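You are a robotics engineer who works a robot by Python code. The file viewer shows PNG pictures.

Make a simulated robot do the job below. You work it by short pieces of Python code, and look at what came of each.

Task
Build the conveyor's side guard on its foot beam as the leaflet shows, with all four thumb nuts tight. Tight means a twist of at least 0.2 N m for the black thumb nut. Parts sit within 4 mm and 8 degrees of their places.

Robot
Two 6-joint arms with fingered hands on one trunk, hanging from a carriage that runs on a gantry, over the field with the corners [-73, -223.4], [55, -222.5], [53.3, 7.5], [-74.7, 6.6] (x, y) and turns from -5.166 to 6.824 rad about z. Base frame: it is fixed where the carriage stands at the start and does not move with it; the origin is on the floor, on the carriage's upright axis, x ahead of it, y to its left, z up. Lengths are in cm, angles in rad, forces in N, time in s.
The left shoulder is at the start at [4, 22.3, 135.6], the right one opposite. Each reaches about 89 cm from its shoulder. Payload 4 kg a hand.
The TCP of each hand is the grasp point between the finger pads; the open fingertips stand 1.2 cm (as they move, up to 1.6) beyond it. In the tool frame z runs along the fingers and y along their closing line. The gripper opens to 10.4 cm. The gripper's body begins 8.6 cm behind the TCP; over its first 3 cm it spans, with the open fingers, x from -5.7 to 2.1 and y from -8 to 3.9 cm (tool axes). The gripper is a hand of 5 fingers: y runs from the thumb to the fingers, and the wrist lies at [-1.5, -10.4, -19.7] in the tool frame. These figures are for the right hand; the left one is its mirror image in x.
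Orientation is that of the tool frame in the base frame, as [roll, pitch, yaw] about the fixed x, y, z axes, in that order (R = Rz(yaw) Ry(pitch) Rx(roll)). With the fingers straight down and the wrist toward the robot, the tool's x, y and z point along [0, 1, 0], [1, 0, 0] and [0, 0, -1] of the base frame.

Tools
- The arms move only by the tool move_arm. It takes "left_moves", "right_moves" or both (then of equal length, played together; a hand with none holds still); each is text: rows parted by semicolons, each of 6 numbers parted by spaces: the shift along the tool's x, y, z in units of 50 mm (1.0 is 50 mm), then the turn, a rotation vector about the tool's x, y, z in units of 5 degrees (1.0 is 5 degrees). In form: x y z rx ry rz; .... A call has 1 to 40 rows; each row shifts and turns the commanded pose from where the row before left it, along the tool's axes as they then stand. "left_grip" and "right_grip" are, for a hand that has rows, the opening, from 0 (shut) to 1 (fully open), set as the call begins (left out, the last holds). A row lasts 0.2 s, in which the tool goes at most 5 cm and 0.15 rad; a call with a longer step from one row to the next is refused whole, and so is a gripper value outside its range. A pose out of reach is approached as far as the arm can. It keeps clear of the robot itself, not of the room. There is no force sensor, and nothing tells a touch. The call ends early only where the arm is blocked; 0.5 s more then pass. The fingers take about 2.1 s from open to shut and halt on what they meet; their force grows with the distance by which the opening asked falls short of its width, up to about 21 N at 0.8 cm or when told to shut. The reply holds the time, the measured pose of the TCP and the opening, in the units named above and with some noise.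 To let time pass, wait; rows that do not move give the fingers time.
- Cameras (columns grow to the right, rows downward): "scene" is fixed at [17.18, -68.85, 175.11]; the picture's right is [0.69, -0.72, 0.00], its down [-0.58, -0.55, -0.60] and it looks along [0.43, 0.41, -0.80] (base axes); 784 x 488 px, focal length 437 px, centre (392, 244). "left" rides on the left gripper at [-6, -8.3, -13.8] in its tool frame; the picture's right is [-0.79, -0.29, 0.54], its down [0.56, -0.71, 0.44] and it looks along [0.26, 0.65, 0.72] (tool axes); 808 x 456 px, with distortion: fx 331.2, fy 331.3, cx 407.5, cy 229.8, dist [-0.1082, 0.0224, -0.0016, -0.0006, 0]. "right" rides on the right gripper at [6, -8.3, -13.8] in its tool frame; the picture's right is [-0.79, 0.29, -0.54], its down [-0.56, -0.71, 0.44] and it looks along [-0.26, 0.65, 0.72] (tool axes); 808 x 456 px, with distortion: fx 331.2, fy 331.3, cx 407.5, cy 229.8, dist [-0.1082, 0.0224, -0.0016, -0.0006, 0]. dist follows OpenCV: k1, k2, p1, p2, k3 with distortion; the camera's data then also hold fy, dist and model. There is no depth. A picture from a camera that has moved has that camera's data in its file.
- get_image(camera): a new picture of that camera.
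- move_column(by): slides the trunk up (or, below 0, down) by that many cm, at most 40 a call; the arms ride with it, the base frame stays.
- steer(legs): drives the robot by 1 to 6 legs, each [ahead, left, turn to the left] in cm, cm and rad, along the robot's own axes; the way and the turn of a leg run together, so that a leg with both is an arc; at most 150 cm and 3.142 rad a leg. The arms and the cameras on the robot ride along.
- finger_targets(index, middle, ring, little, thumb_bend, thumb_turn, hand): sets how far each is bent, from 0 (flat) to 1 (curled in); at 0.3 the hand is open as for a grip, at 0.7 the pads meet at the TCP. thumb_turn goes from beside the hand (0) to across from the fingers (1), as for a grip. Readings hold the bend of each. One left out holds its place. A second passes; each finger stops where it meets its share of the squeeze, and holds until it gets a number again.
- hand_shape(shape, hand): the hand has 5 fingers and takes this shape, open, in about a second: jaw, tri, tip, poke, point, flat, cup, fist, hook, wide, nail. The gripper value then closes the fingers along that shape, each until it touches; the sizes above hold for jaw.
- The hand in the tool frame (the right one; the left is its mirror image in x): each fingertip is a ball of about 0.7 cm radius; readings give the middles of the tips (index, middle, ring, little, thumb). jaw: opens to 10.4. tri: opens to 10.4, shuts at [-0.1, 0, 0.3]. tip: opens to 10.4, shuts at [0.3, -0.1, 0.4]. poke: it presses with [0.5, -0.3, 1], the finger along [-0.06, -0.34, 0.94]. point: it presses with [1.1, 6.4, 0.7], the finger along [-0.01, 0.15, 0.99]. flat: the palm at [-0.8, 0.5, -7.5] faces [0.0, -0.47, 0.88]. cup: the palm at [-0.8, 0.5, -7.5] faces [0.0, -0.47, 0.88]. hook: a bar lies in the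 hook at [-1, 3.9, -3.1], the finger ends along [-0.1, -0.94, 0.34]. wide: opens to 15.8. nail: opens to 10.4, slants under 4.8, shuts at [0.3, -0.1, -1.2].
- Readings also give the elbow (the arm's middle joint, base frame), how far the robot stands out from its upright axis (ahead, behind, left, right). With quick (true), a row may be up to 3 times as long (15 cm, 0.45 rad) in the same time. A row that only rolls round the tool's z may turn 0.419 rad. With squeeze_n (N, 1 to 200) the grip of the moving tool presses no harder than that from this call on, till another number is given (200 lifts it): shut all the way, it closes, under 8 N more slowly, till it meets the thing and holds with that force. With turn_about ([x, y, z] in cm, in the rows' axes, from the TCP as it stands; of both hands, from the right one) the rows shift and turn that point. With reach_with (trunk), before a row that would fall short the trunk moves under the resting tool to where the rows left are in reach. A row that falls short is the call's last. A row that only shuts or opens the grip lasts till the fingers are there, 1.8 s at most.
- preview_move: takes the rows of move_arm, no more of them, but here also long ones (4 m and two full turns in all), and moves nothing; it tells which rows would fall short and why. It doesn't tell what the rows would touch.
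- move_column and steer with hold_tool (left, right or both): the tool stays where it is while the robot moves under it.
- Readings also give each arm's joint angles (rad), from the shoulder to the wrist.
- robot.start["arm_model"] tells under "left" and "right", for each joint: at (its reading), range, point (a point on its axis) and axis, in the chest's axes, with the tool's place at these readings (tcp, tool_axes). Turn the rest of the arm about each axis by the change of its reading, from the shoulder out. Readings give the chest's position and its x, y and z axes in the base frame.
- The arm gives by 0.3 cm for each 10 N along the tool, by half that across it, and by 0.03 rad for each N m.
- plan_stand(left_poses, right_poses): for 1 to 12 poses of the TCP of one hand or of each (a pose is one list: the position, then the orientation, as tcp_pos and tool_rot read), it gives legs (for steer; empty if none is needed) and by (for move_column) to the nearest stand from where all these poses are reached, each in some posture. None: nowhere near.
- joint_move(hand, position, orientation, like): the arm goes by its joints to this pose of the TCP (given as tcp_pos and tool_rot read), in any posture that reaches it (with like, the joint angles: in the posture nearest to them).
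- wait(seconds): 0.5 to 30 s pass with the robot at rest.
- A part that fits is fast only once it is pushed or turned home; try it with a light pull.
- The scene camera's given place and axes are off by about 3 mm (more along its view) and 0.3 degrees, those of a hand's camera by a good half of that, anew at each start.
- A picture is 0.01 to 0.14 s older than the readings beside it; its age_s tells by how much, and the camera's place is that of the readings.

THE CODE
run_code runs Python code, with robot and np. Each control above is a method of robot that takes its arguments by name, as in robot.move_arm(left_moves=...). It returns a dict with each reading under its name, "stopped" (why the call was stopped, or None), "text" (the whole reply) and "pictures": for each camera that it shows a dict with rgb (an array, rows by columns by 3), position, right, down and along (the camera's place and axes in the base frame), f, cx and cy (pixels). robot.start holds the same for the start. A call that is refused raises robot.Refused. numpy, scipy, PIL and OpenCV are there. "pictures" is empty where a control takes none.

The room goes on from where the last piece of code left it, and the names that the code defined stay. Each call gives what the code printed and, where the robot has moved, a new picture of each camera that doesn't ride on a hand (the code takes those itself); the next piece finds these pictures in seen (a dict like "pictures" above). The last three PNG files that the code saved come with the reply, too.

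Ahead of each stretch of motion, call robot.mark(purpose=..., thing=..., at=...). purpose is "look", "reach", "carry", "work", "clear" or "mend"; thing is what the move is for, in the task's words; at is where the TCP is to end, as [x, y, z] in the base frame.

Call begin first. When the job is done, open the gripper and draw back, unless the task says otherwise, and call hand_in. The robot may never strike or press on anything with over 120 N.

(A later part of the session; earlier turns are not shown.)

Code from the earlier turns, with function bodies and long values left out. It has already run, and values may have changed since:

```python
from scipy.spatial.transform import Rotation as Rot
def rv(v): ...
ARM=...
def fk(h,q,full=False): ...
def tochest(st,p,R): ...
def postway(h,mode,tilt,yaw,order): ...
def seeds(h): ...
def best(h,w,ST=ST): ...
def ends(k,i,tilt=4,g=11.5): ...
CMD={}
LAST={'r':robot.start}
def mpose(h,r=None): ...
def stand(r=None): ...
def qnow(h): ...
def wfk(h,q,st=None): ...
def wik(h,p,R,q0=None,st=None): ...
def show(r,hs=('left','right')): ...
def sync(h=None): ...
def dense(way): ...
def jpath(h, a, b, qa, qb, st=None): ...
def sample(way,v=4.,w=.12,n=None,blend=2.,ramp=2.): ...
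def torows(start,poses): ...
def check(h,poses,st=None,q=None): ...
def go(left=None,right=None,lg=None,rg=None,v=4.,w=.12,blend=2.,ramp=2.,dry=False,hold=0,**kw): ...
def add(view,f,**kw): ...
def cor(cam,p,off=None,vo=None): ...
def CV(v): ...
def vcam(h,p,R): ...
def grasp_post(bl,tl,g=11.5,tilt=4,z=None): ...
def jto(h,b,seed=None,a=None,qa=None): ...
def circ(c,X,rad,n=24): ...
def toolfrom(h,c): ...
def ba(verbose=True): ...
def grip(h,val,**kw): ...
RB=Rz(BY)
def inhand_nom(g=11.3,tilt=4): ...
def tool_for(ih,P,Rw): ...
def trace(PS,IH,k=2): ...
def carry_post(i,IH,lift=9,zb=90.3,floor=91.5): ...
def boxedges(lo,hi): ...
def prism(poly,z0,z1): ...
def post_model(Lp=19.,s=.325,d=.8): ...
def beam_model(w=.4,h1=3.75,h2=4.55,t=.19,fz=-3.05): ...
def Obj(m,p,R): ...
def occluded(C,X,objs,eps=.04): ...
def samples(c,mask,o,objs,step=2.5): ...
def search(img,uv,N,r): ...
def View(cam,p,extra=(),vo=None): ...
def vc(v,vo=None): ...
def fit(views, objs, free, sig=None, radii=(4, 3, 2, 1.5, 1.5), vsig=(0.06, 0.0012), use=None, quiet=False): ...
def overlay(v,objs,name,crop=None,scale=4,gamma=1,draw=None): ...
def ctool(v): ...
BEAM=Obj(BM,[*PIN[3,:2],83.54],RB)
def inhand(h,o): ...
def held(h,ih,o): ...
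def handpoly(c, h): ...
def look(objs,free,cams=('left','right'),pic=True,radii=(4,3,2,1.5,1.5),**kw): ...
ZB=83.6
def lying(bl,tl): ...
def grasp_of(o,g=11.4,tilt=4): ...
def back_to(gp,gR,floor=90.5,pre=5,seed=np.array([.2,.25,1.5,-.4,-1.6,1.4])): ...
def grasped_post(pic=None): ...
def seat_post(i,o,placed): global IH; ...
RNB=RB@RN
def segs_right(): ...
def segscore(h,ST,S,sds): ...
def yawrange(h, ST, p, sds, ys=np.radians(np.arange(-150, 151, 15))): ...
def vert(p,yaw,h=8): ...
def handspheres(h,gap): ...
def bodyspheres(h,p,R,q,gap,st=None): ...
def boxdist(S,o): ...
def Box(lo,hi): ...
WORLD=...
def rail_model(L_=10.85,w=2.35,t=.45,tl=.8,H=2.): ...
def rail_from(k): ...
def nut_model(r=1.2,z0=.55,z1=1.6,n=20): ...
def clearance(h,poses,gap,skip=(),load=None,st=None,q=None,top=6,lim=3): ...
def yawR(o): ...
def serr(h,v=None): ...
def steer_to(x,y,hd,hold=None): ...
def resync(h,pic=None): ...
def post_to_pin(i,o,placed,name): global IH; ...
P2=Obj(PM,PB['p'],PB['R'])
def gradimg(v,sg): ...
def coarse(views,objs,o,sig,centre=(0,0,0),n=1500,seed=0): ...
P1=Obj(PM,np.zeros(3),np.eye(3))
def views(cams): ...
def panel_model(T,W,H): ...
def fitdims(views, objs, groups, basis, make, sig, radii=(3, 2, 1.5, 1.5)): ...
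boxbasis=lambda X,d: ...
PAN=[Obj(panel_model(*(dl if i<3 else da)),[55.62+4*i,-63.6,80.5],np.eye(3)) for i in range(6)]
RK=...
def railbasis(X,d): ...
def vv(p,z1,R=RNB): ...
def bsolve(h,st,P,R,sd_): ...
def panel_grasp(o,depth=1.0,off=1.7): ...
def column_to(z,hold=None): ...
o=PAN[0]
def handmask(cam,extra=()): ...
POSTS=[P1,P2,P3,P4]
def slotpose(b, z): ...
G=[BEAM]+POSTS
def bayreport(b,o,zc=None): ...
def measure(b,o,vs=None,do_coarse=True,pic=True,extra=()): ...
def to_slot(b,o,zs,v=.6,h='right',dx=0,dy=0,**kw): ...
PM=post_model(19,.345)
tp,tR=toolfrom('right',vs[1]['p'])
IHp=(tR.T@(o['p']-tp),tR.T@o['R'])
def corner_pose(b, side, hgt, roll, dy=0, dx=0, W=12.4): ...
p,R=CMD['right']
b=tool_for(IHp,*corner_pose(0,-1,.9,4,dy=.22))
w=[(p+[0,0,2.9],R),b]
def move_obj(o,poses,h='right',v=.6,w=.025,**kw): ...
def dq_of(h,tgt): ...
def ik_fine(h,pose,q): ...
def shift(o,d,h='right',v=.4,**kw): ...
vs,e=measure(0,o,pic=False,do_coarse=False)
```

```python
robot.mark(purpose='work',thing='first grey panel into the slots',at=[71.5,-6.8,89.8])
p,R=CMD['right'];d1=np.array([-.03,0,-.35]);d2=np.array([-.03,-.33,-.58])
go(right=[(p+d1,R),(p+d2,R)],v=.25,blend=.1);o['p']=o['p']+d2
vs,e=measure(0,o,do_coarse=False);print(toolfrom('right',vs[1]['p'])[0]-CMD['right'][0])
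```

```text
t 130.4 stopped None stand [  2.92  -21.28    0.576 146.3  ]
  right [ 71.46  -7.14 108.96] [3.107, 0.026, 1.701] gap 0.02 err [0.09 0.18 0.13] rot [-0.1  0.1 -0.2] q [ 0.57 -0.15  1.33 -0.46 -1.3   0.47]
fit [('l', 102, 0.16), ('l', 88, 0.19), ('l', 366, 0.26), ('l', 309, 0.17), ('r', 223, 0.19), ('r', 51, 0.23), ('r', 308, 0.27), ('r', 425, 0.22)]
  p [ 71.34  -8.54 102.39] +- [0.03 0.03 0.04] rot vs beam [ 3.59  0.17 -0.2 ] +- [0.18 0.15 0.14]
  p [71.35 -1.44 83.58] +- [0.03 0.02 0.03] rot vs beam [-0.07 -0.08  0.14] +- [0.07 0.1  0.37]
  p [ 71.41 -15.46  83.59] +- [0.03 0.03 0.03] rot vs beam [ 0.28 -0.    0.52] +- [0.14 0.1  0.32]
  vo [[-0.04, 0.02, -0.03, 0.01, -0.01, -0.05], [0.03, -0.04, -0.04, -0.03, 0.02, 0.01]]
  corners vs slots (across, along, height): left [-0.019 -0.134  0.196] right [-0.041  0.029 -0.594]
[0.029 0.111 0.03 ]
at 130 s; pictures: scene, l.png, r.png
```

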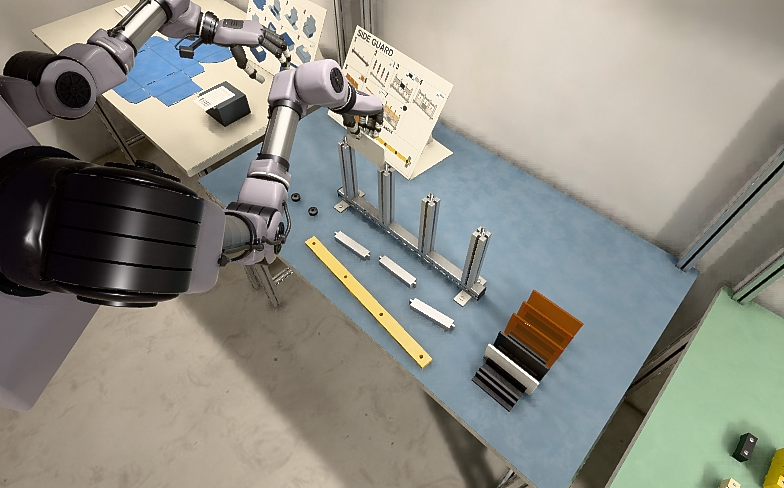

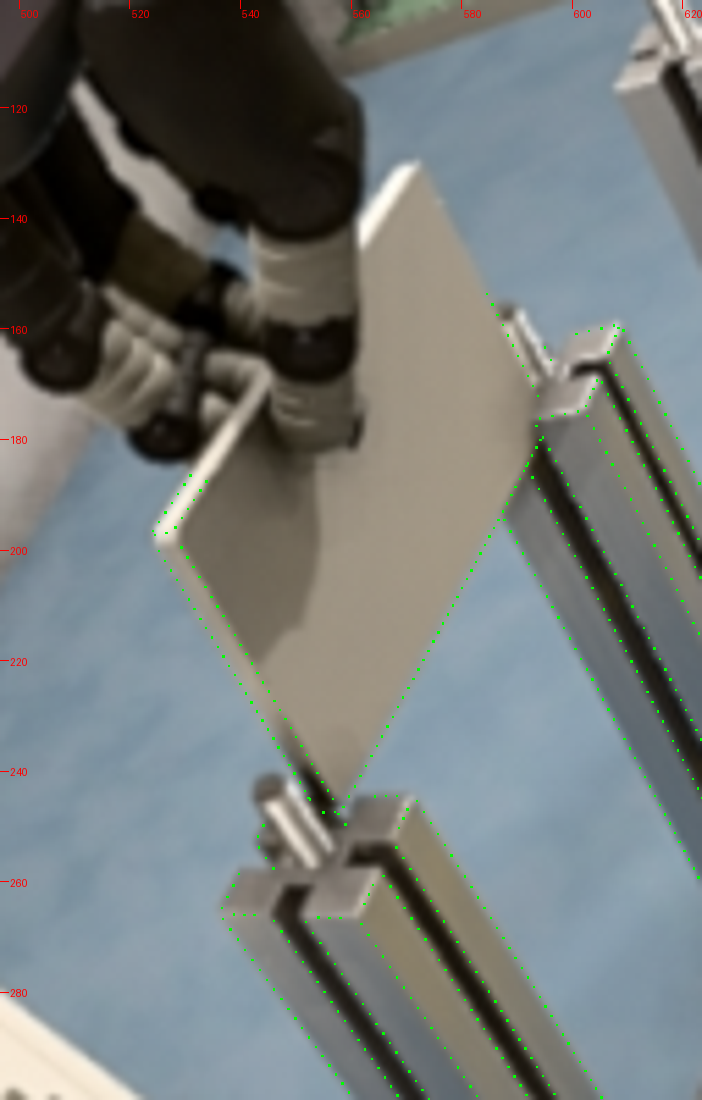

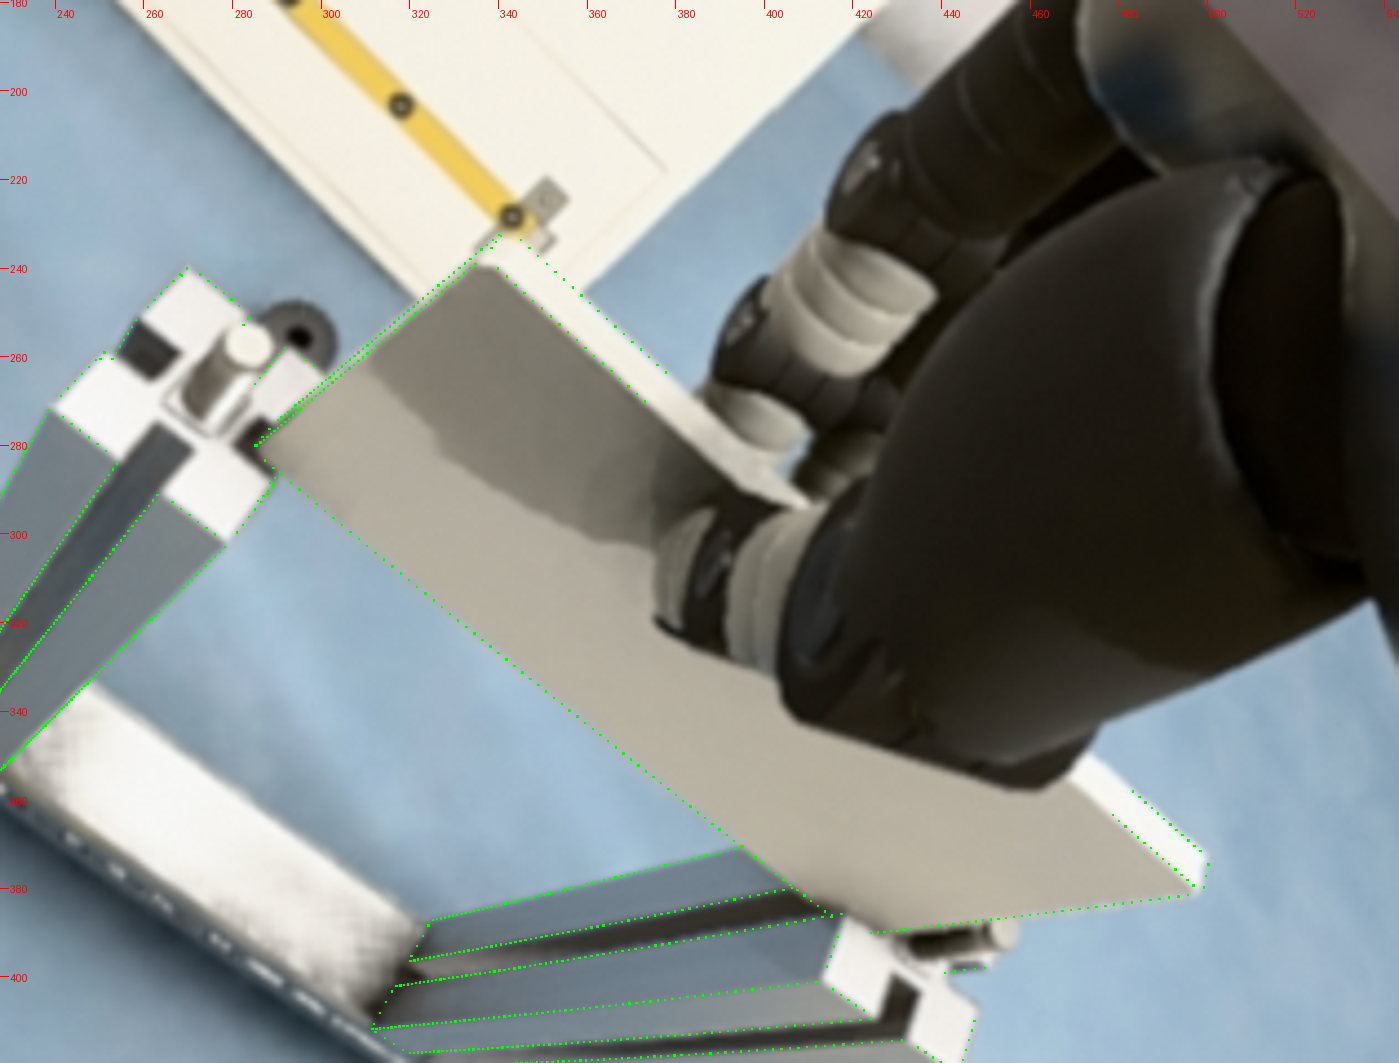

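```python
P2['R']=RB.copy();P1['R']=RB.copy()
c,Rb=slotpose(0,100);ih=inhand('right',o)
move_obj(o,[(o['p']+[0,0,-.5],o['R']),(np.array([c[0],c[1]-.04,101.]),Rb@rv([np.radians(.5),0,0])),(np.array([c[0],c[1],99.]),Rb)],v=.45,w=.02)
vs,e=measure(0,o,do_coarse=False);print(toolfrom('right',vs[1]['p'])[0]-CMD['right'][0])
```

```text
t 132.7 stopped None stand [  2.92  -21.29    0.576 146.3  ]
  right [ 71.38  -6.96 105.49] [3.109, 0.086, 1.708] gap 0.03 err [-0.01 -0.13  0.14] rot [ 0.  -0.1  0.2] q [ 0.56 -0.16  1.21 -0.53 -1.21  0.5 ]
fit [('l', 57, 0.11), ('l', 87, 0.14), ('l', 363, 0.26), ('l', 268, 0.16), ('r', 173, 0.14), ('r', 65, 0.19), ('r', 342, 0.26), ('r', 436, 0.17)]
  p [71.33 -8.68 99.12] +- [0.03 0.04 0.05] rot vs beam [-1.32 -0.35 -0.77] +- [0.31 0.17 0.21]
  p [71.33 -1.43 83.58] +- [0.03 0.02 0.03] rot vs beam [-0.01 -0.    0.42] +- [0.07 0.1  0.34]
  p [ 71.43 -15.47  83.61] +- [0.03 0.03 0.03] rot vs beam [ 0.6  -0.05  0.38] +- [0.16 0.1  0.29]
  vo [[-0.03, 0.02, -0.03, 0.01, -0.01, -0.06], [0.06, -0.01, 0.03, -0.02, -0.03, 0.02]]
  corners vs slots (across, along, height): left [ 0.016 -0.249 -3.597] right [-0.115 -0.041 -3.351]
[-0.086  0.075  0.127]
at 133 s; pictures: scene, l.png, r.png
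```

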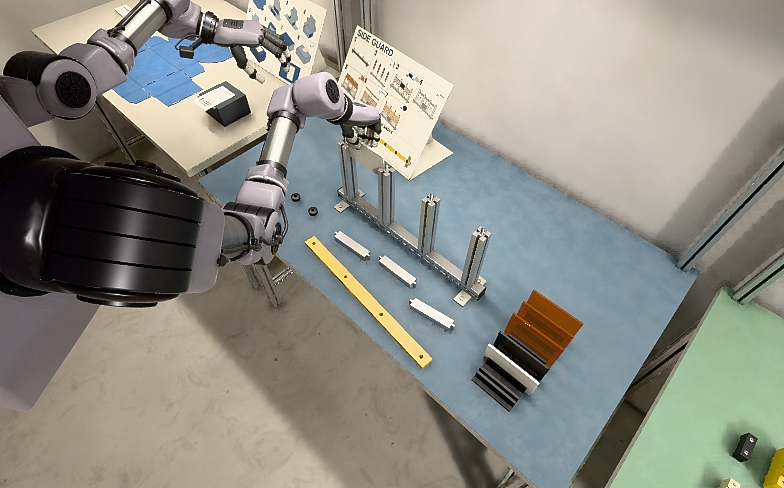

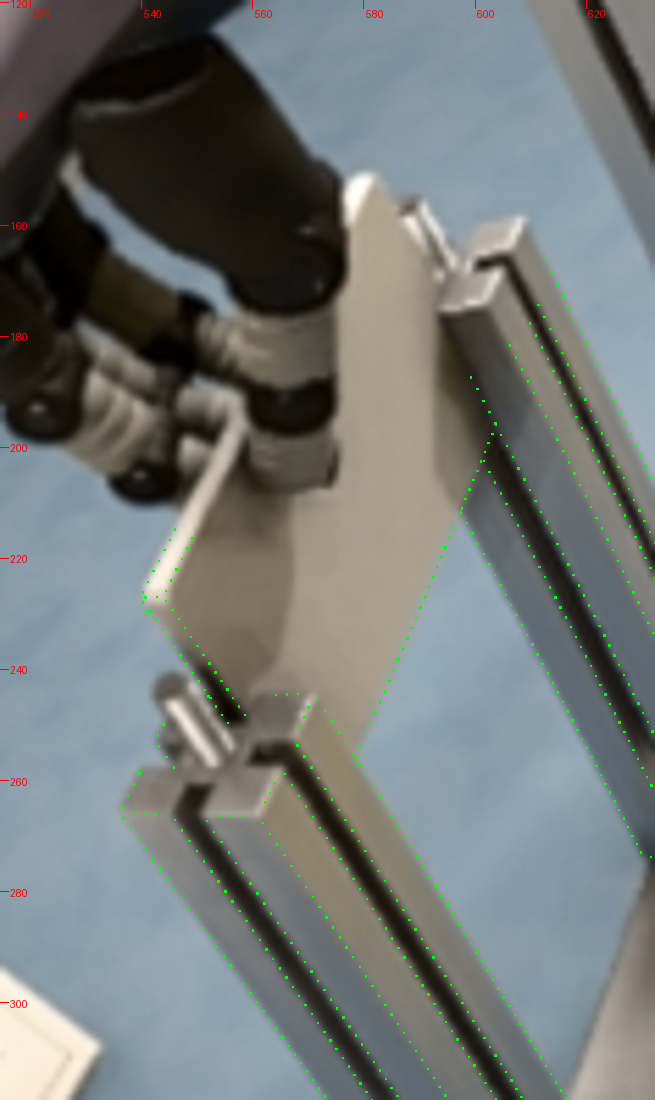

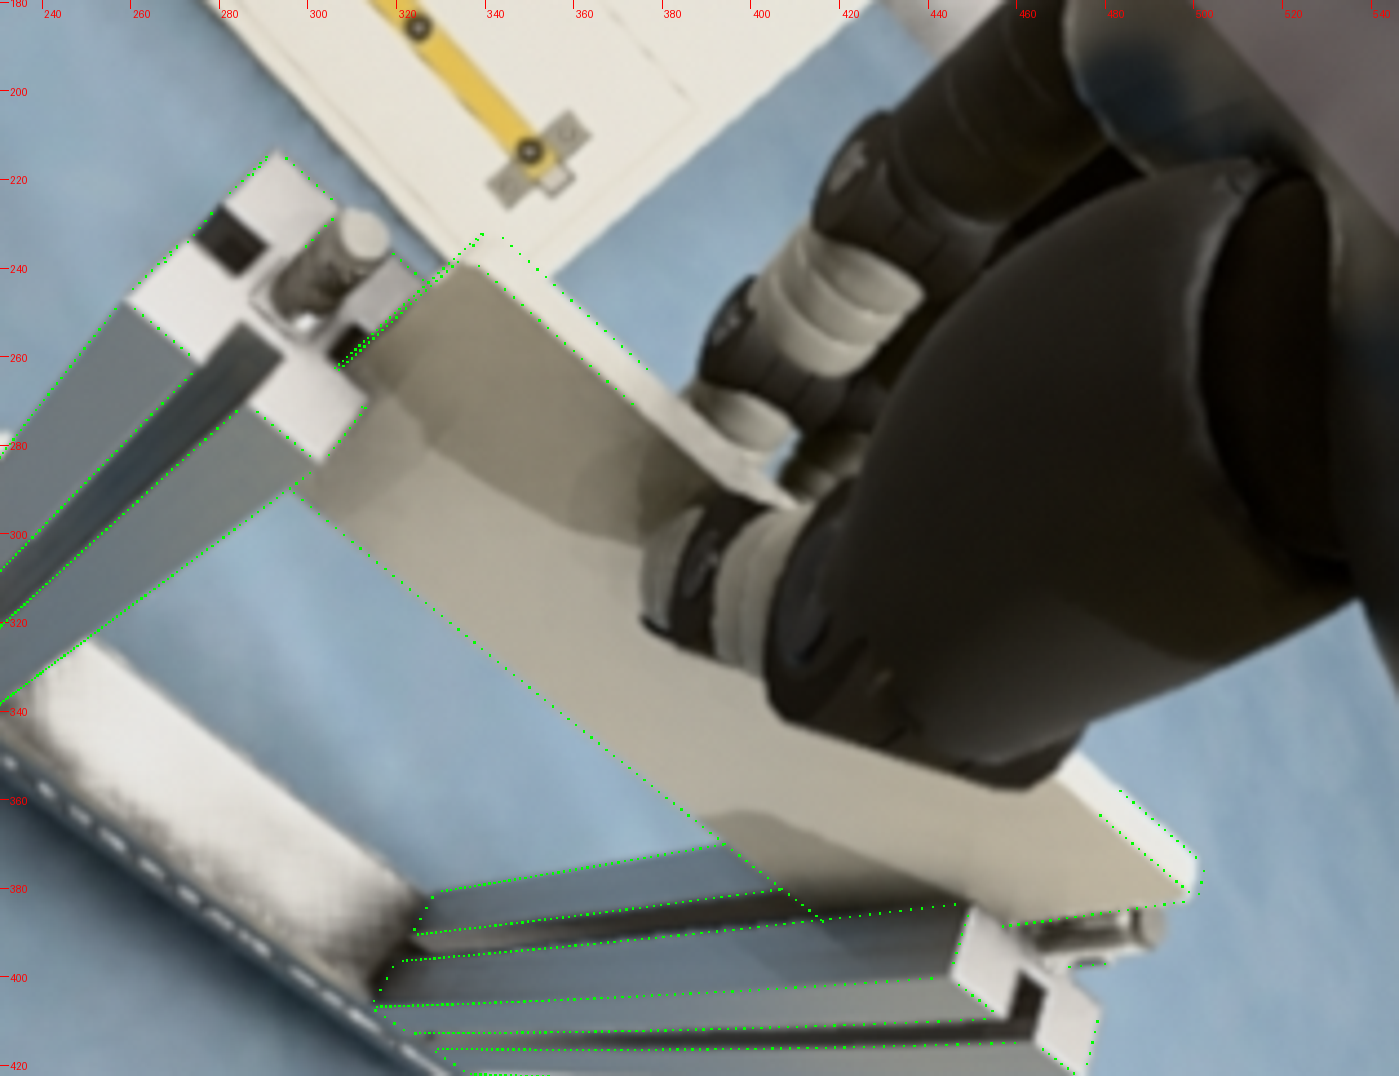

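```python
for P in POSTS: P['R']=RB.copy()
P2['p'][:2]=[71.415,-15.43]
ih=inhand('right',o);c,Rb=slotpose(0,90)
w=[tool_for(ih,[c[0],c[1],97.5],Rb),tool_for(ih,[c[0],c[1],ZB-.03],Rb)]
PS=go(right=w,dry=True,v=1.6,blend=.5)['right'];clearance('right',PS,.3,top=8)
print(np.degrees(Rot.from_matrix(w[-1][1]@RNB.T).as_rotvec()),w[-1][0]-[c[0],c[1],0])
```

```text
right n 12 margin 0.24 smin 0.19 dq 0.09 q [ 0.6  -0.11  0.6  -0.67 -0.71  0.85]
  clearance: [('post1', 'palm', 0.8, 8), ('post1', 'finger', 0.8, 7), ('post1', 'tip', 1.6, 5), ('post2', 'tip', 2.2, 3), ('post2', 'palm', 2.2, 9), ('post2', 'finger', 2.5, 5), ('post1', 'thumb', 2.6, 9)]
[-3.464 -1.882  8.012] [ 0.085  1.702 89.836]
at 133 s; pictures: none, as the robot has not moved
```

```python
r=go(right=w,v=1.4,blend=.5);held('right',ih,o)
vs,e=measure(0,o,do_coarse=False,pic=False);print(toolfrom('right',vs[1]['p'])[0]-CMD['right'][0])
overlay(vs[0],G+[o],'l.png',(500,130,720,400),4,draw=[o]);overlay(vs[1],G+[o],'r.png',(150,100,620,456),3,draw=[o])
```

```text
t 135.8 stopped None stand [  2.92  -21.29    0.576 146.31 ]
  right [71.53 -6.63 89.96] [3.115, 0.067, 1.716] gap 0.06 err [0.07 0.1  0.12] rot [-0.3  0.  -0.1] q [ 0.61 -0.11  0.6  -0.68 -0.71  0.86]
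fit [('l', 78, 0.16), ('l', 259, 0.22), ('l', 12, 0.34), ('r', 40, 0.11), ('r', 91, 0.22), ('r', 463, 0.45), ('r', 316, 0.2)]
  p [71.34 -8.4  83.43] +- [0.38 0.3  0.28] rot vs beam [-1.14  1.3  -1.04] +- [3.96 2.51 3.09]
  p [71.31 -1.43 83.59] +- [0.02 0.02 0.02] rot vs beam [0.1  0.07 0.02] +- [0.06 0.11 0.49]
  p [ 71.41 -15.43  83.6 ] +- [0.03 0.03 0.03] rot vs beam [0.12 0.03 0.22] +- [0.27 0.18 0.25]
  vo [[-0.02, 0.01, -0.02, 0.01, 0.01, -0.04], [-0.02, 0.02, 0.01, 0.03, 0.01, 0.02]]
  corners vs slots (across, along, height): left [  0.084   0.027 -19.283] right [ -0.134   0.028 -19.043]
[0.057 0.088 0.097]
at 136 s; pictures: scene, l.png, r.png
```

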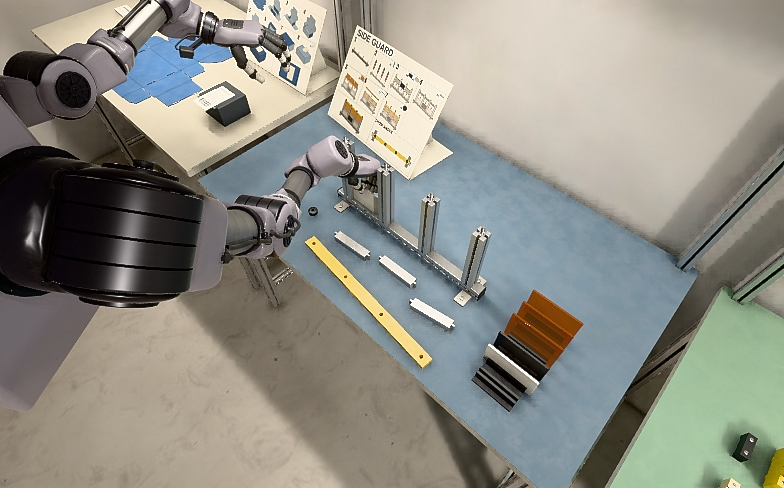

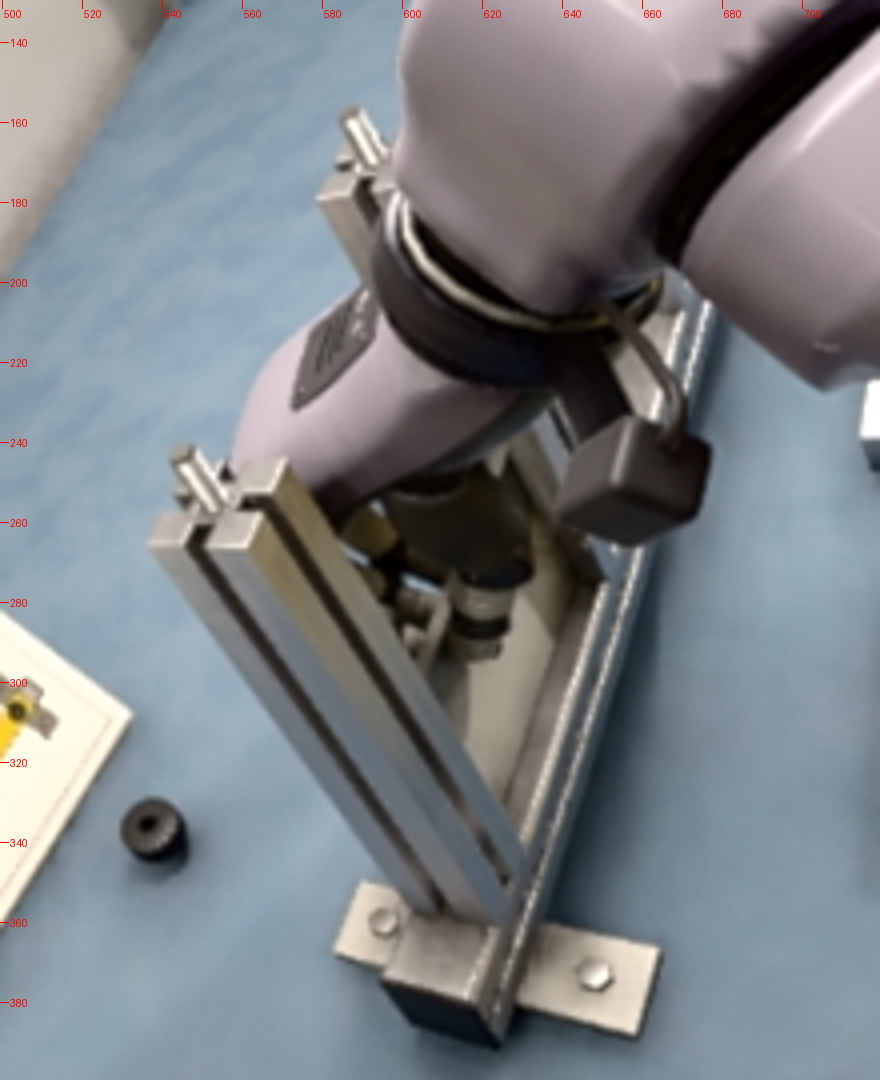

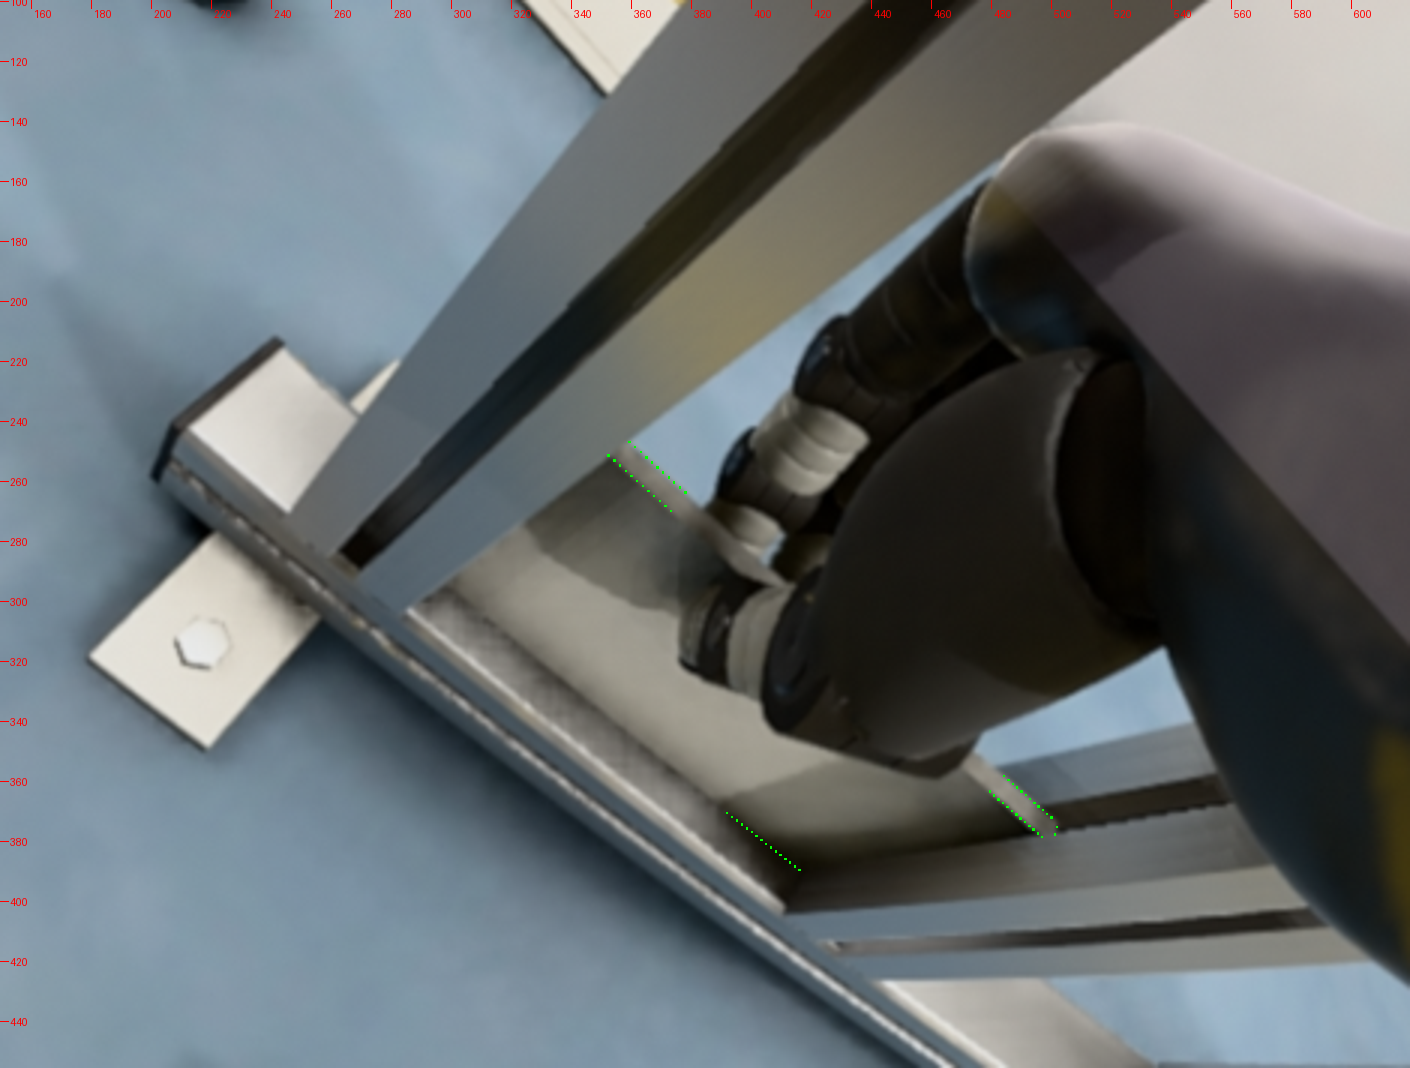

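```python
def settle(o,b,z): c,Rb=slotpose(b,z);o['p']=np.array([c[0],c[1],z]);o['R']=Rb
def upright():
    for P,xy in zip(POSTS,PXY): P['R']=RB.copy();P['p']=np.array([*xy,ZB])
PXY=[[71.33,-1.42],[71.42,-15.43],[71.53,-29.40],[71.635,-43.39]];upright()
settle(o,0,ZB);WORLD['low1']=o;IHP0=IHp=(np.array([-1.65,-.52,6.1]),np.array([[-.114,.993,-.004],[.993,.114,.022],[.023,-.001,-1.]]));u,_,vt=np.linalg.svd(IHP0[1]);IHP0=(IHP0[0],u@vt)
DONE=[o]
def leave_bay(up=3.):
    p,R=CMD['right'];return [(p+[0,0,up],R),(p+[-9,0,up+3],RNB)]
o=PAN[1];gp,gR=panel_grasp(o)
w=leave_bay()+[(np.array([59,-35,97.]),RNB),(gp+[0,3,7],gR),(gp+[0,0,5],gR),(gp+[0,0,2.5],gR)]
PS=go(right=w,dry=True,blend=2.5,ramp=3)['right'];clearance('right',PS,2.4)
robot.mark(purpose='clear',thing='first grey panel',at=w[1][0].tolist())
grip('right',.23)
robot.mark(purpose='reach',thing='second grey panel',at=gp.tolist())
go(right=w,blend=2.5,ramp=3)
vs=views(('right','left'));fit(vs,PAN[1:]+[RK]+G,[o],use=[o,BEAM,PAN[2]],sig=[.15,.15,.05,.002,.02,.01],radii=(3,2,1.5));e=serr('right',vs[0]);print(e)
overlay(vs[0],PAN[1:]+[RK]+G,'r.png',(180,60,560,420),3,draw=PAN[1:]+[BEAM]);overlay(vs[1],PAN[1:]+[RK]+G+DONE,'l.png',(500,0,808,400),3,draw=DONE)
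```

```text
right n 21 margin 0.16 smin 0.10 dq 0.22 q [-0.69  0.92  1.41  0.14 -0.29  1.2 ]
  clearance: [('post1', 'finger', 0.8, 1), ('low1', 'tip', 0.8, 0), ('post1', 'palm', 0.8, 0), ('pan1', 'tip', 1.5, 20), ('post1', 'tip', 1.5, 1), ('pan2', 'tip', 1.7, 20)]
t 137.4 stopped None stand [  2.92  -21.29    0.576 146.3  ]
  right [71.5  -6.64 89.93] [3.115, 0.067, 1.716] gap 2.42 err [0.04 0.09 0.09] rot [-0.3  0.  -0.1] q [ 0.61 -0.11  0.6  -0.68 -0.71  0.86]
  tips [[0.71, 1.94, 0.42], [-1.0, 1.88, 0.43], [-2.88, 1.87, -0.01], [-4.69, 2.0, -1.16], [0.01, -1.98, 0.34]] bend [0.61, 0.61, 0.61, 0.61, 0.61, 1.0]
t 138.8 stopped None stand [  2.92  -21.28    0.576 146.3  ]
  right [65.03 -6.82 95.34] [3.133, 0.015, 1.613] gap 2.46 err [ 5.31 54.92  5.93] rot [-0.8 -0.5  2.1] q [ 0.37 -0.22  1.16 -0.64 -1.03  0.74]
fit [('r', 82, 0.14), ('l', 11, 1.15), ('l', 78, 0.15), ('l', 41, 1.02)]
  p [ 59.87 -63.42  80.53] +- [0.11 0.15 0.05] rot vs beam [ 0.11 -0.53 -0.2 ] +- [0.11 0.95 0.52]
  vo [[-0.03, -0.05, 0.01, -0.04, 0.03, -0.03], [-0.02, 0.03, -0.01, 0.0, -0.02, -0.05]]
[ 5.319 54.89   5.846]
at 139 s; pictures: scene, r.png, l.png
```

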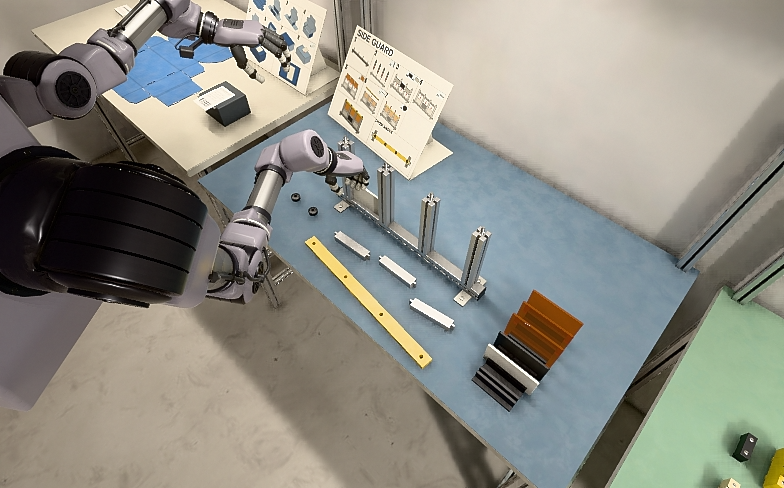

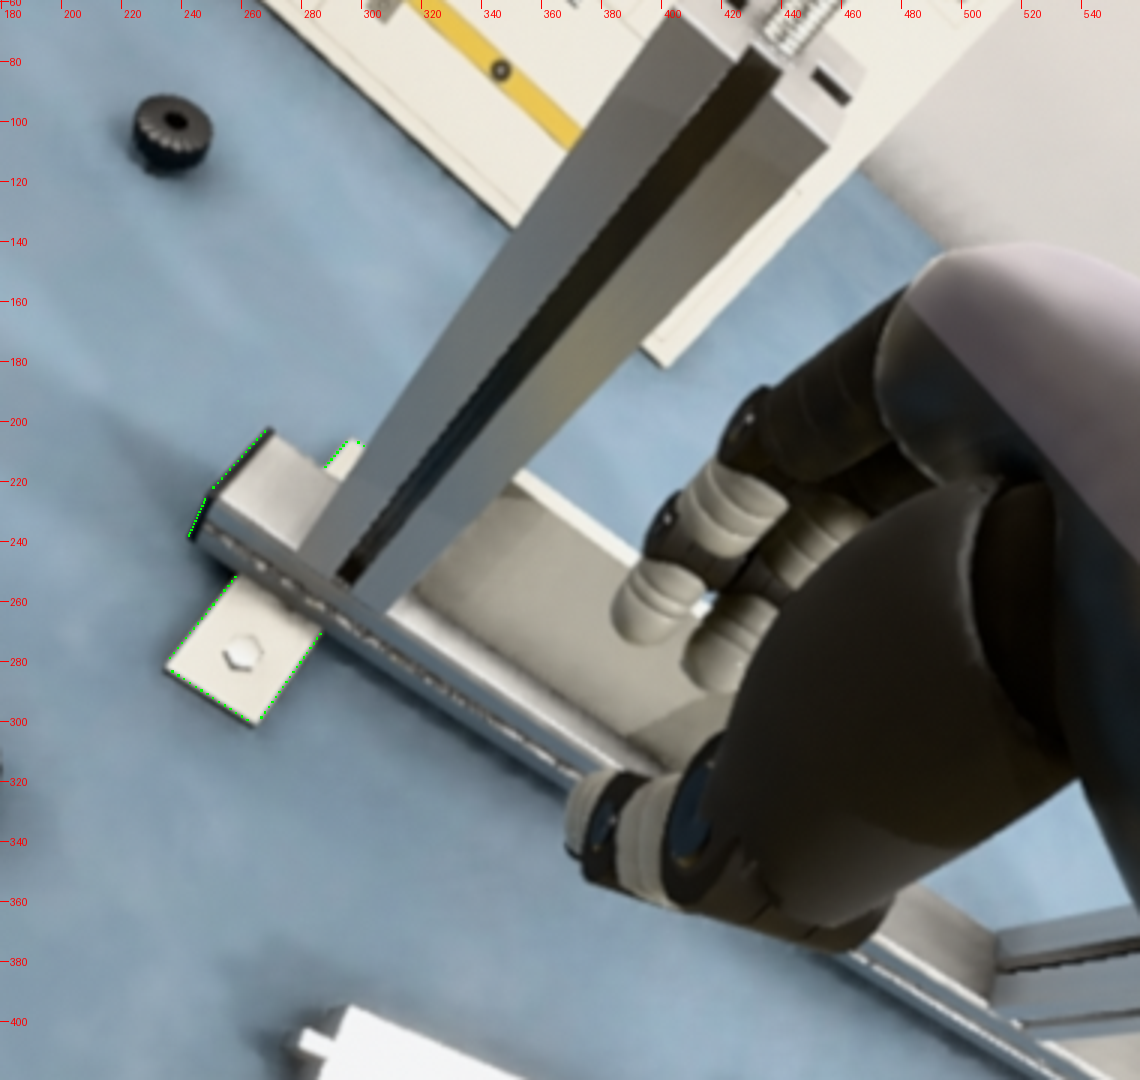

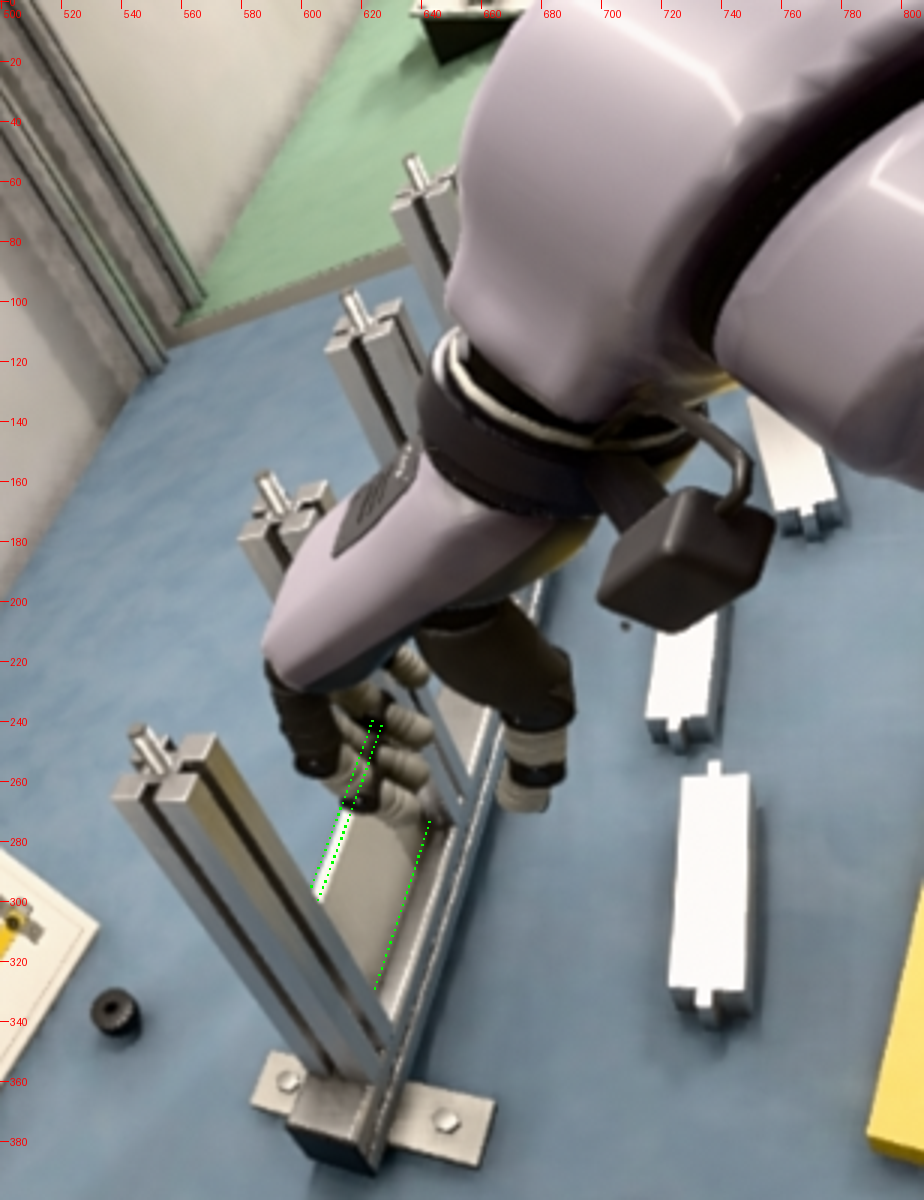

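```python
import inspect
print(CMD['right'], mpose('right'))
print(IHP0)
print({k:(v['p'].round(1) if isinstance(v,dict) and 'p' in v else v) for k,v in WORLD.items()})
print(ARM['right']['rng'],ARM['left']['rng'])
```

```text
(array([ 59.725, -61.738,  89.406]), array([[-0.006,  1.   ,  0.   ],
       [ 1.   ,  0.006,  0.   ],
       [ 0.   ,  0.   , -1.   ]])) (array([65.03, -6.82, 95.34]), array([[-0.042,  0.999,  0.009],
       [ 0.999,  0.042, -0.015],
       [-0.015,  0.009, -1.   ]]))
(array([-1.65, -0.52,  6.1 ]), array([[-0.114,  0.993, -0.004],
       [ 0.993,  0.114,  0.022],
       [ 0.023, -0.001, -1.   ]]))
{'beam': array([ 71.6, -43.4,  83.5]), 'post4': array([ 71.6, -43.4,  83.6]), 'post3': array([ 71.5, -29.4,  83.6]), 'leaflet': array([89.5, -7.4, 80.4]), 'table': array([0., 0., 0.]), 'rail1': array([ 62.7, -27.7,  80. ]), 'rail2': array([ 59.5, -42. ,  80. ]), 'rail3': array([ 60.3, -13.3,  80. ]), 'nutA': array([81.9, 12.7, 80. ]), 'nutB': array([85. , -1.6, 80. ]), 'nutC': array([60.9,  3.6, 80. ]), 'nutD': array([60.9, 11. , 80. ]), 'cap': array([ 51.8, -26.3,  80. ]), 'post2': array([ 71.4, -15.4,  83.6]), 'post1': array([71.3, -1.4, 83.6]), 'rackbase': array([0., 0., 0.]), 'pan1': array([ 59.9, -63.4,  80.5]), 'pan2': array([ 63.9, -63.5,  80.5]), 'pan3': array([ 67.8, -63.5,  80.5]), 'pan4': array([ 71.8, -63.4,  80.5]), 'pan5': array([ 75.8, -63.4,  80.6]), 'low1': array([71.4, -8.4, 83.6])}
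[[-1.152  2.967]
 [-0.401  2.566]
 [ 0.035  2.513]
 [-2.862  2.862]
 [-2.007  2.007]
 [-3.002  3.002]] [[-1.152  2.967]
 [-0.401  2.566]
 [ 0.035  2.513]
 [-2.862  2.862]
 [-2.007  2.007]
 [-3.002  3.002]]
at 139 s; pictures: none, as the robot has not moved
```

```python
resync('right')
def prev(h,poses,start=None):
    out=[]
    r=robot.preview_move(**{h+'_moves':torows(start or CMD[h],poses[:40])})
    print('  preview:',r['text'][:600]);return r
_go0=go
def go(left=None,right=None,lg=None,rg=None,v=4.,w=.12,blend=2.,ramp=2.,dry=False,hold=0,pv=True,**kw):
    W={h:[CMD[h]]+list(x) for h,x in (('left',left),('right',right)) if x is not None}
    n=max(len(sample(x,v,w,None,blend,ramp)) for x in W.values())
    PS={h:sample(x,v,w,n,blend,ramp) for h,x in W.items()}
    for h in PS:
        PS[h]+=[PS[h][-1]]*hold
        ok,msg,q=check(h,PS[h])
        if dry or not ok: print(h,msg)
        if not ok and not dry: raise Exception('not reachable')
    if dry:
        for h in PS: prev(h,PS[h])
        return PS
    n+=hold
    for i in range(0,n,40):
        a=dict(kw)
        for h in PS: a[h+'_moves']=torows(CMD[h],PS[h][i:i+40])
        if lg is not None: a['left_grip']=lg
        if rg is not None: a['right_grip']=rg
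        r=robot.move_arm(**a);LAST['r']=r
        bad=bool(r['stopped']) or 'out of reach' in r['text']
        for h in PS:
            CMD[h]=PS[h][i:i+40][-1]
            if np.linalg.norm(mpose(h)[0]-CMD[h][0])>1: bad=True
        if bad:
            print(r['text']);show(r,list(PS));raise Exception('move ended short')
    show(r,list(PS)); return r
print(PAN[1]['p'],Rot.from_matrix(PAN[1]['R']).as_rotvec(degrees=True))
g=panel_grasp(PAN[1]);print(g)
p,R=CMD['right']
W=[(p+[-1.5,-9,2],RNB),(g[0]+[0,12,6],RNB),(g[0]+[0,0,3],g[1])]
PS=go(right=W,dry=True);clearance('right',PS['right'],2.5)
for nm,pp in (('rail3',[60.4,-13.2,81.45]),('rail3up',[60.4,-13.2,95]),('rail3up',[62,-12,107]),('bay0',[71.4,-8.4,107]),('bay0',[71.4,-8.4,92]),('bay0',[71.4,-6.7,115])):
    print(nm,wik('right',np.array(pp),RNB)[0].round(2))
```

```text
resync right [65.03 -6.82 95.34] [65.05 -6.86 95.21] [65.03 -6.89 95.15]
[ 59.873 -63.423  80.527] [ 0.112 -0.525  0.223]
(array([ 59.802, -61.736,  86.907]), array([[-0.004,  1.   ,  0.   ],
       [ 1.   ,  0.004,  0.   ],
       [ 0.   ,  0.   , -1.   ]]))
right n 17 margin 0.19 smin 0.13 dq 0.14 q [-0.71  0.94  1.42  0.12 -0.29  1.25]
  preview: every row is in reach
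right fingertips at the last pose, as now bent (base frame): [[61.9, -60.9, 89.4], [61.9, -62.6, 89.4], [61.9, -64.4, 89.8], [62.0, -66.3, 91.0], [58.0, -61.7, 89.5]]
  clearance: [('post2', 'tip', 1.5, 1), ('post2', 'finger', 1.5, 1), ('pan1', 'tip', 1.9, 16), ('pan2', 'tip', 2.0, 16), ('post2', 'palm', 2.3, 1)]
rail3 [ 0.22 -0.13  0.91 -0.75 -0.69  1.05]
rail3up [ 0.15 -0.2   1.48 -0.58 -1.1   0.67]
rail3up [ 0.29 -0.25  1.7  -0.57 -1.42  0.49]
bay0 [ 0.56 -0.13  1.28 -0.48 -1.31  0.6 ]
bay0 [ 0.55 -0.1   0.79 -0.58 -0.86  0.87]
bay0 [ 0.67 -0.17  1.35 -0.5  -1.48  0.54]
at 139 s; pictures: scene
```

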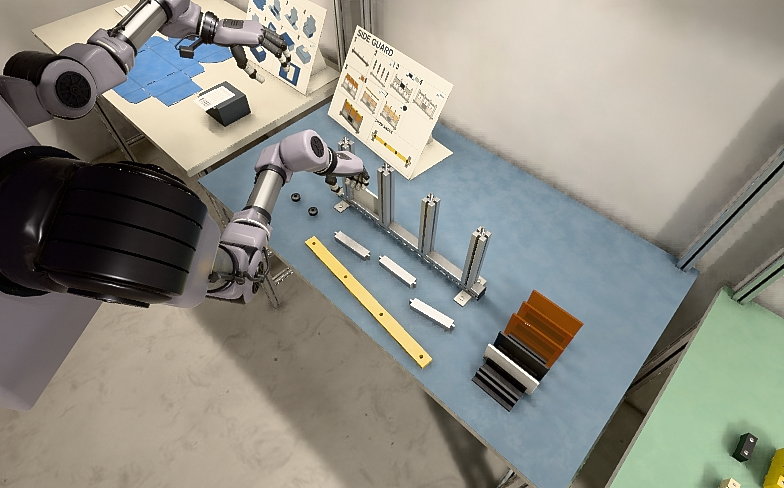

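```python
p,R=CMD['right']
W=[(p+[-2.5,-8,1.5],RNB),(g[0]+[0,12,6],RNB),(g[0]+[0,0,2.6],g[1])]
PS=go(right=W,dry=True);clearance('right',PS['right'],2.5)
r=prev('right',PS['right'])
if 'every row is in reach' in r['text']:
    robot.mark(purpose='reach',thing='second grey panel',at=g[0].tolist())
    go(right=W,rg=.24)
    vs=views(('right',));fit(vs,PAN[1:]+[RK],PAN[1:3],sig=[.15,.3,.15,.01,.02,.02],radii=(3,2,1.5,1.5));overlay(vs[0],PAN[1:]+[RK],'r.png')
```

```text
right n 17 margin 0.19 smin 0.13 dq 0.15 q [-0.69  0.93  1.41  0.14 -0.3   1.21]
  preview: right hand would fall short: row 1, 2 (row 1: the arm would meet the robot's body; short by 0.3 cm and 0.0 rad; another posture of the arm reaches the last pose; with reach_with the robot looks for a place from which the rows are in reach)
right fingertips at the last pose, as now bent (base frame): [[61.9, -60.9, 89.0], [61.9, -62.6, 89.0], [61.9, -64.4, 89.4], [62.0, -66.3, 90.6], [58.0, -61.7, 89.1]]
  clearance: [('pan1', 'tip', 1.6, 16), ('pan2', 'tip', 1.7, 16), ('post2', 'finger', 1.8, 0), ('post2', 'tip', 1.8, 0), ('post2', 'palm', 2.5, 0)]
  preview: right hand would fall short: row 1, 2 (row 1: the arm would meet the robot's body; short by 0.3 cm and 0.0 rad; another posture of the arm reaches the last pose; with reach_with the robot looks for a place from which the rows are in reach)
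right fingertips at the last pose, as now bent (base frame): [[61.9, -60.9, 89.0], [61.9, -62.6, 89.0], [61.9, -64.4, 89.4], [62.0, -66.3, 90.6], [58.0, -61.7, 89.1]]
at 139 s; pictures: scene
```

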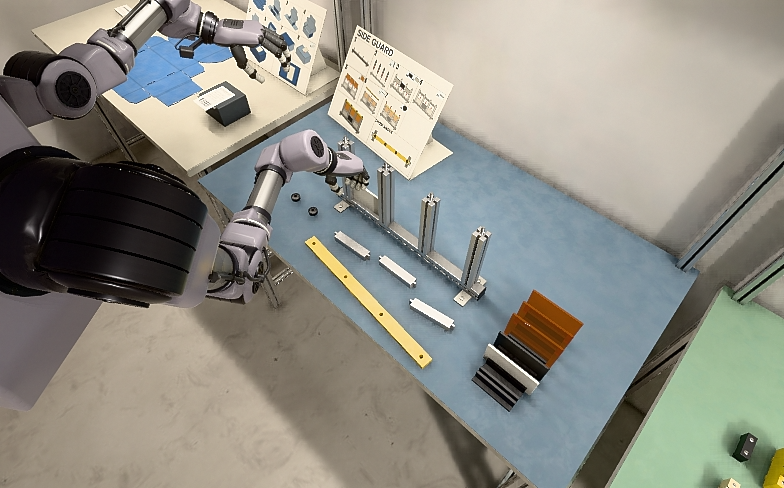

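```python
p,R=CMD['right']
W=[(p+[-1.5,-9,2],RNB),(g[0]+[0,12,6],RNB),(g[0]+[0,0,2.6],g[1])]
PS=go(right=W,dry=True)
r=prev('right',PS['right'])
if 'every row is in reach' in r['text']:
    robot.mark(purpose='reach',thing='second grey panel',at=g[0].tolist())
    go(right=W,rg=.24)
    vs=views(('right',));fit(vs,PAN[1:]+[RK],PAN[1:3],sig=[.15,.3,.15,.01,.02,.02],radii=(3,2,1.5,1.5));overlay(vs[0],PAN[1:]+[RK],'r.png')
```

```text
right n 17 margin 0.19 smin 0.13 dq 0.14 q [-0.69  0.93  1.41  0.14 -0.3   1.21]
  preview: every row is in reach
right fingertips at the last pose, as now bent (base frame): [[61.9, -60.9, 89.0], [61.9, -62.6, 89.0], [61.9, -64.4, 89.4], [62.0, -66.3, 90.6], [58.0, -61.7, 89.1]]
  preview: every row is in reach
right fingertips at the last pose, as now bent (base frame): [[61.9, -60.9, 89.0], [61.9, -62.6, 89.0], [61.9, -64.4, 89.4], [62.0, -66.3, 90.6], [58.0, -61.7, 89.1]]
t 142.5 stopped None stand [  2.92  -21.29    0.576 146.3  ]
  right [ 59.9  -61.75  89.34] [3.139, -0.003, 1.579] gap 2.46 err [ 0.1  -0.01 -0.17] rot [ 0.2 -0.1  0.2] q [-0.68  0.92  1.4   0.15 -0.29  1.18]
Traceback (most recent call last):
  File "code87", line 8, in <module>
    vs=views(('right',));fit(vs,PAN[1:]+[RK],PAN[1:3],sig=[.15,.3,.15,.01,.02,.02],radii=(3,2,1.5,1.5));overlay(vs[0],PAN[1:]+[RK],'r.png')
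                         ~~~^^^^^^^^^^^^^^^^^^^^^^^^^^^^^^^^^^^^^^^^^^^^^^^^^^^^^^^^^^^^^^^^^^^^^^^^^^^
  File "code27", line 103, in fit
    X,uv,N=samples(c,v['mask'],o,objs)
           ~~~~~~~^^^^^^^^^^^^^^^^^^^^
  File "code27", line 68, in samples
    X=np.vstack(Xs);D=np.vstack(Ds);W=o['p']+X@o['R'].T
ValueError: need at least one array to concatenate
at 143 s; pictures: scene
```

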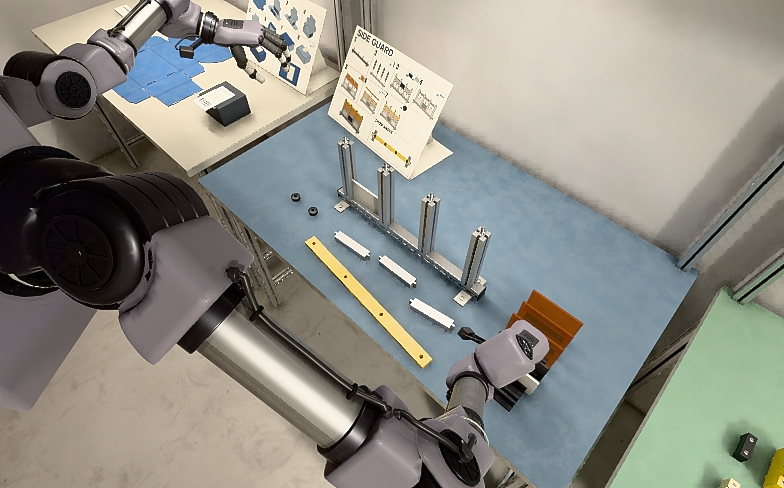

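```python
fit(vs,PAN[1:]+[RK],PAN[1:4],use=PAN[1:4],sig=[.15,.3,.15,.01,.02,.02],radii=(3,2,1.5,1.5));overlay(vs[0],PAN[1:]+[RK],'r.png',draw=PAN[1:4])
print(panel_grasp(PAN[1]))
```

```text
fit [('r', 134, 0.39), ('r', 106, 0.33), ('r', 127, 0.27)]
  p [ 59.84 -63.49  80.56] +- [0.08 0.07 0.13] rot vs beam [ 0.02 -0.51  0.43] +- [0.27 0.45 0.36]
  p [ 63.89 -63.5   80.48] +- [0.11 0.07 0.13] rot vs beam [-0.18 -0.69 -0.74] +- [0.27 0.64 0.72]
  p [ 67.81 -63.46  80.57] +- [0.12 0.07 0.12] rot vs beam [ 0.19 -0.26 -0.69] +- [0.2  0.68 0.8 ]
  vo [[-0.01, 0.01, 0.01, 0.0, 0.01, -0.0]]
(array([ 59.752, -61.791,  86.939]), array([[-0.015,  1.   ,  0.   ],
       [ 1.   ,  0.015,  0.   ],
       [ 0.   ,  0.   , -1.   ]]))
at 143 s; pictures: r.png
```

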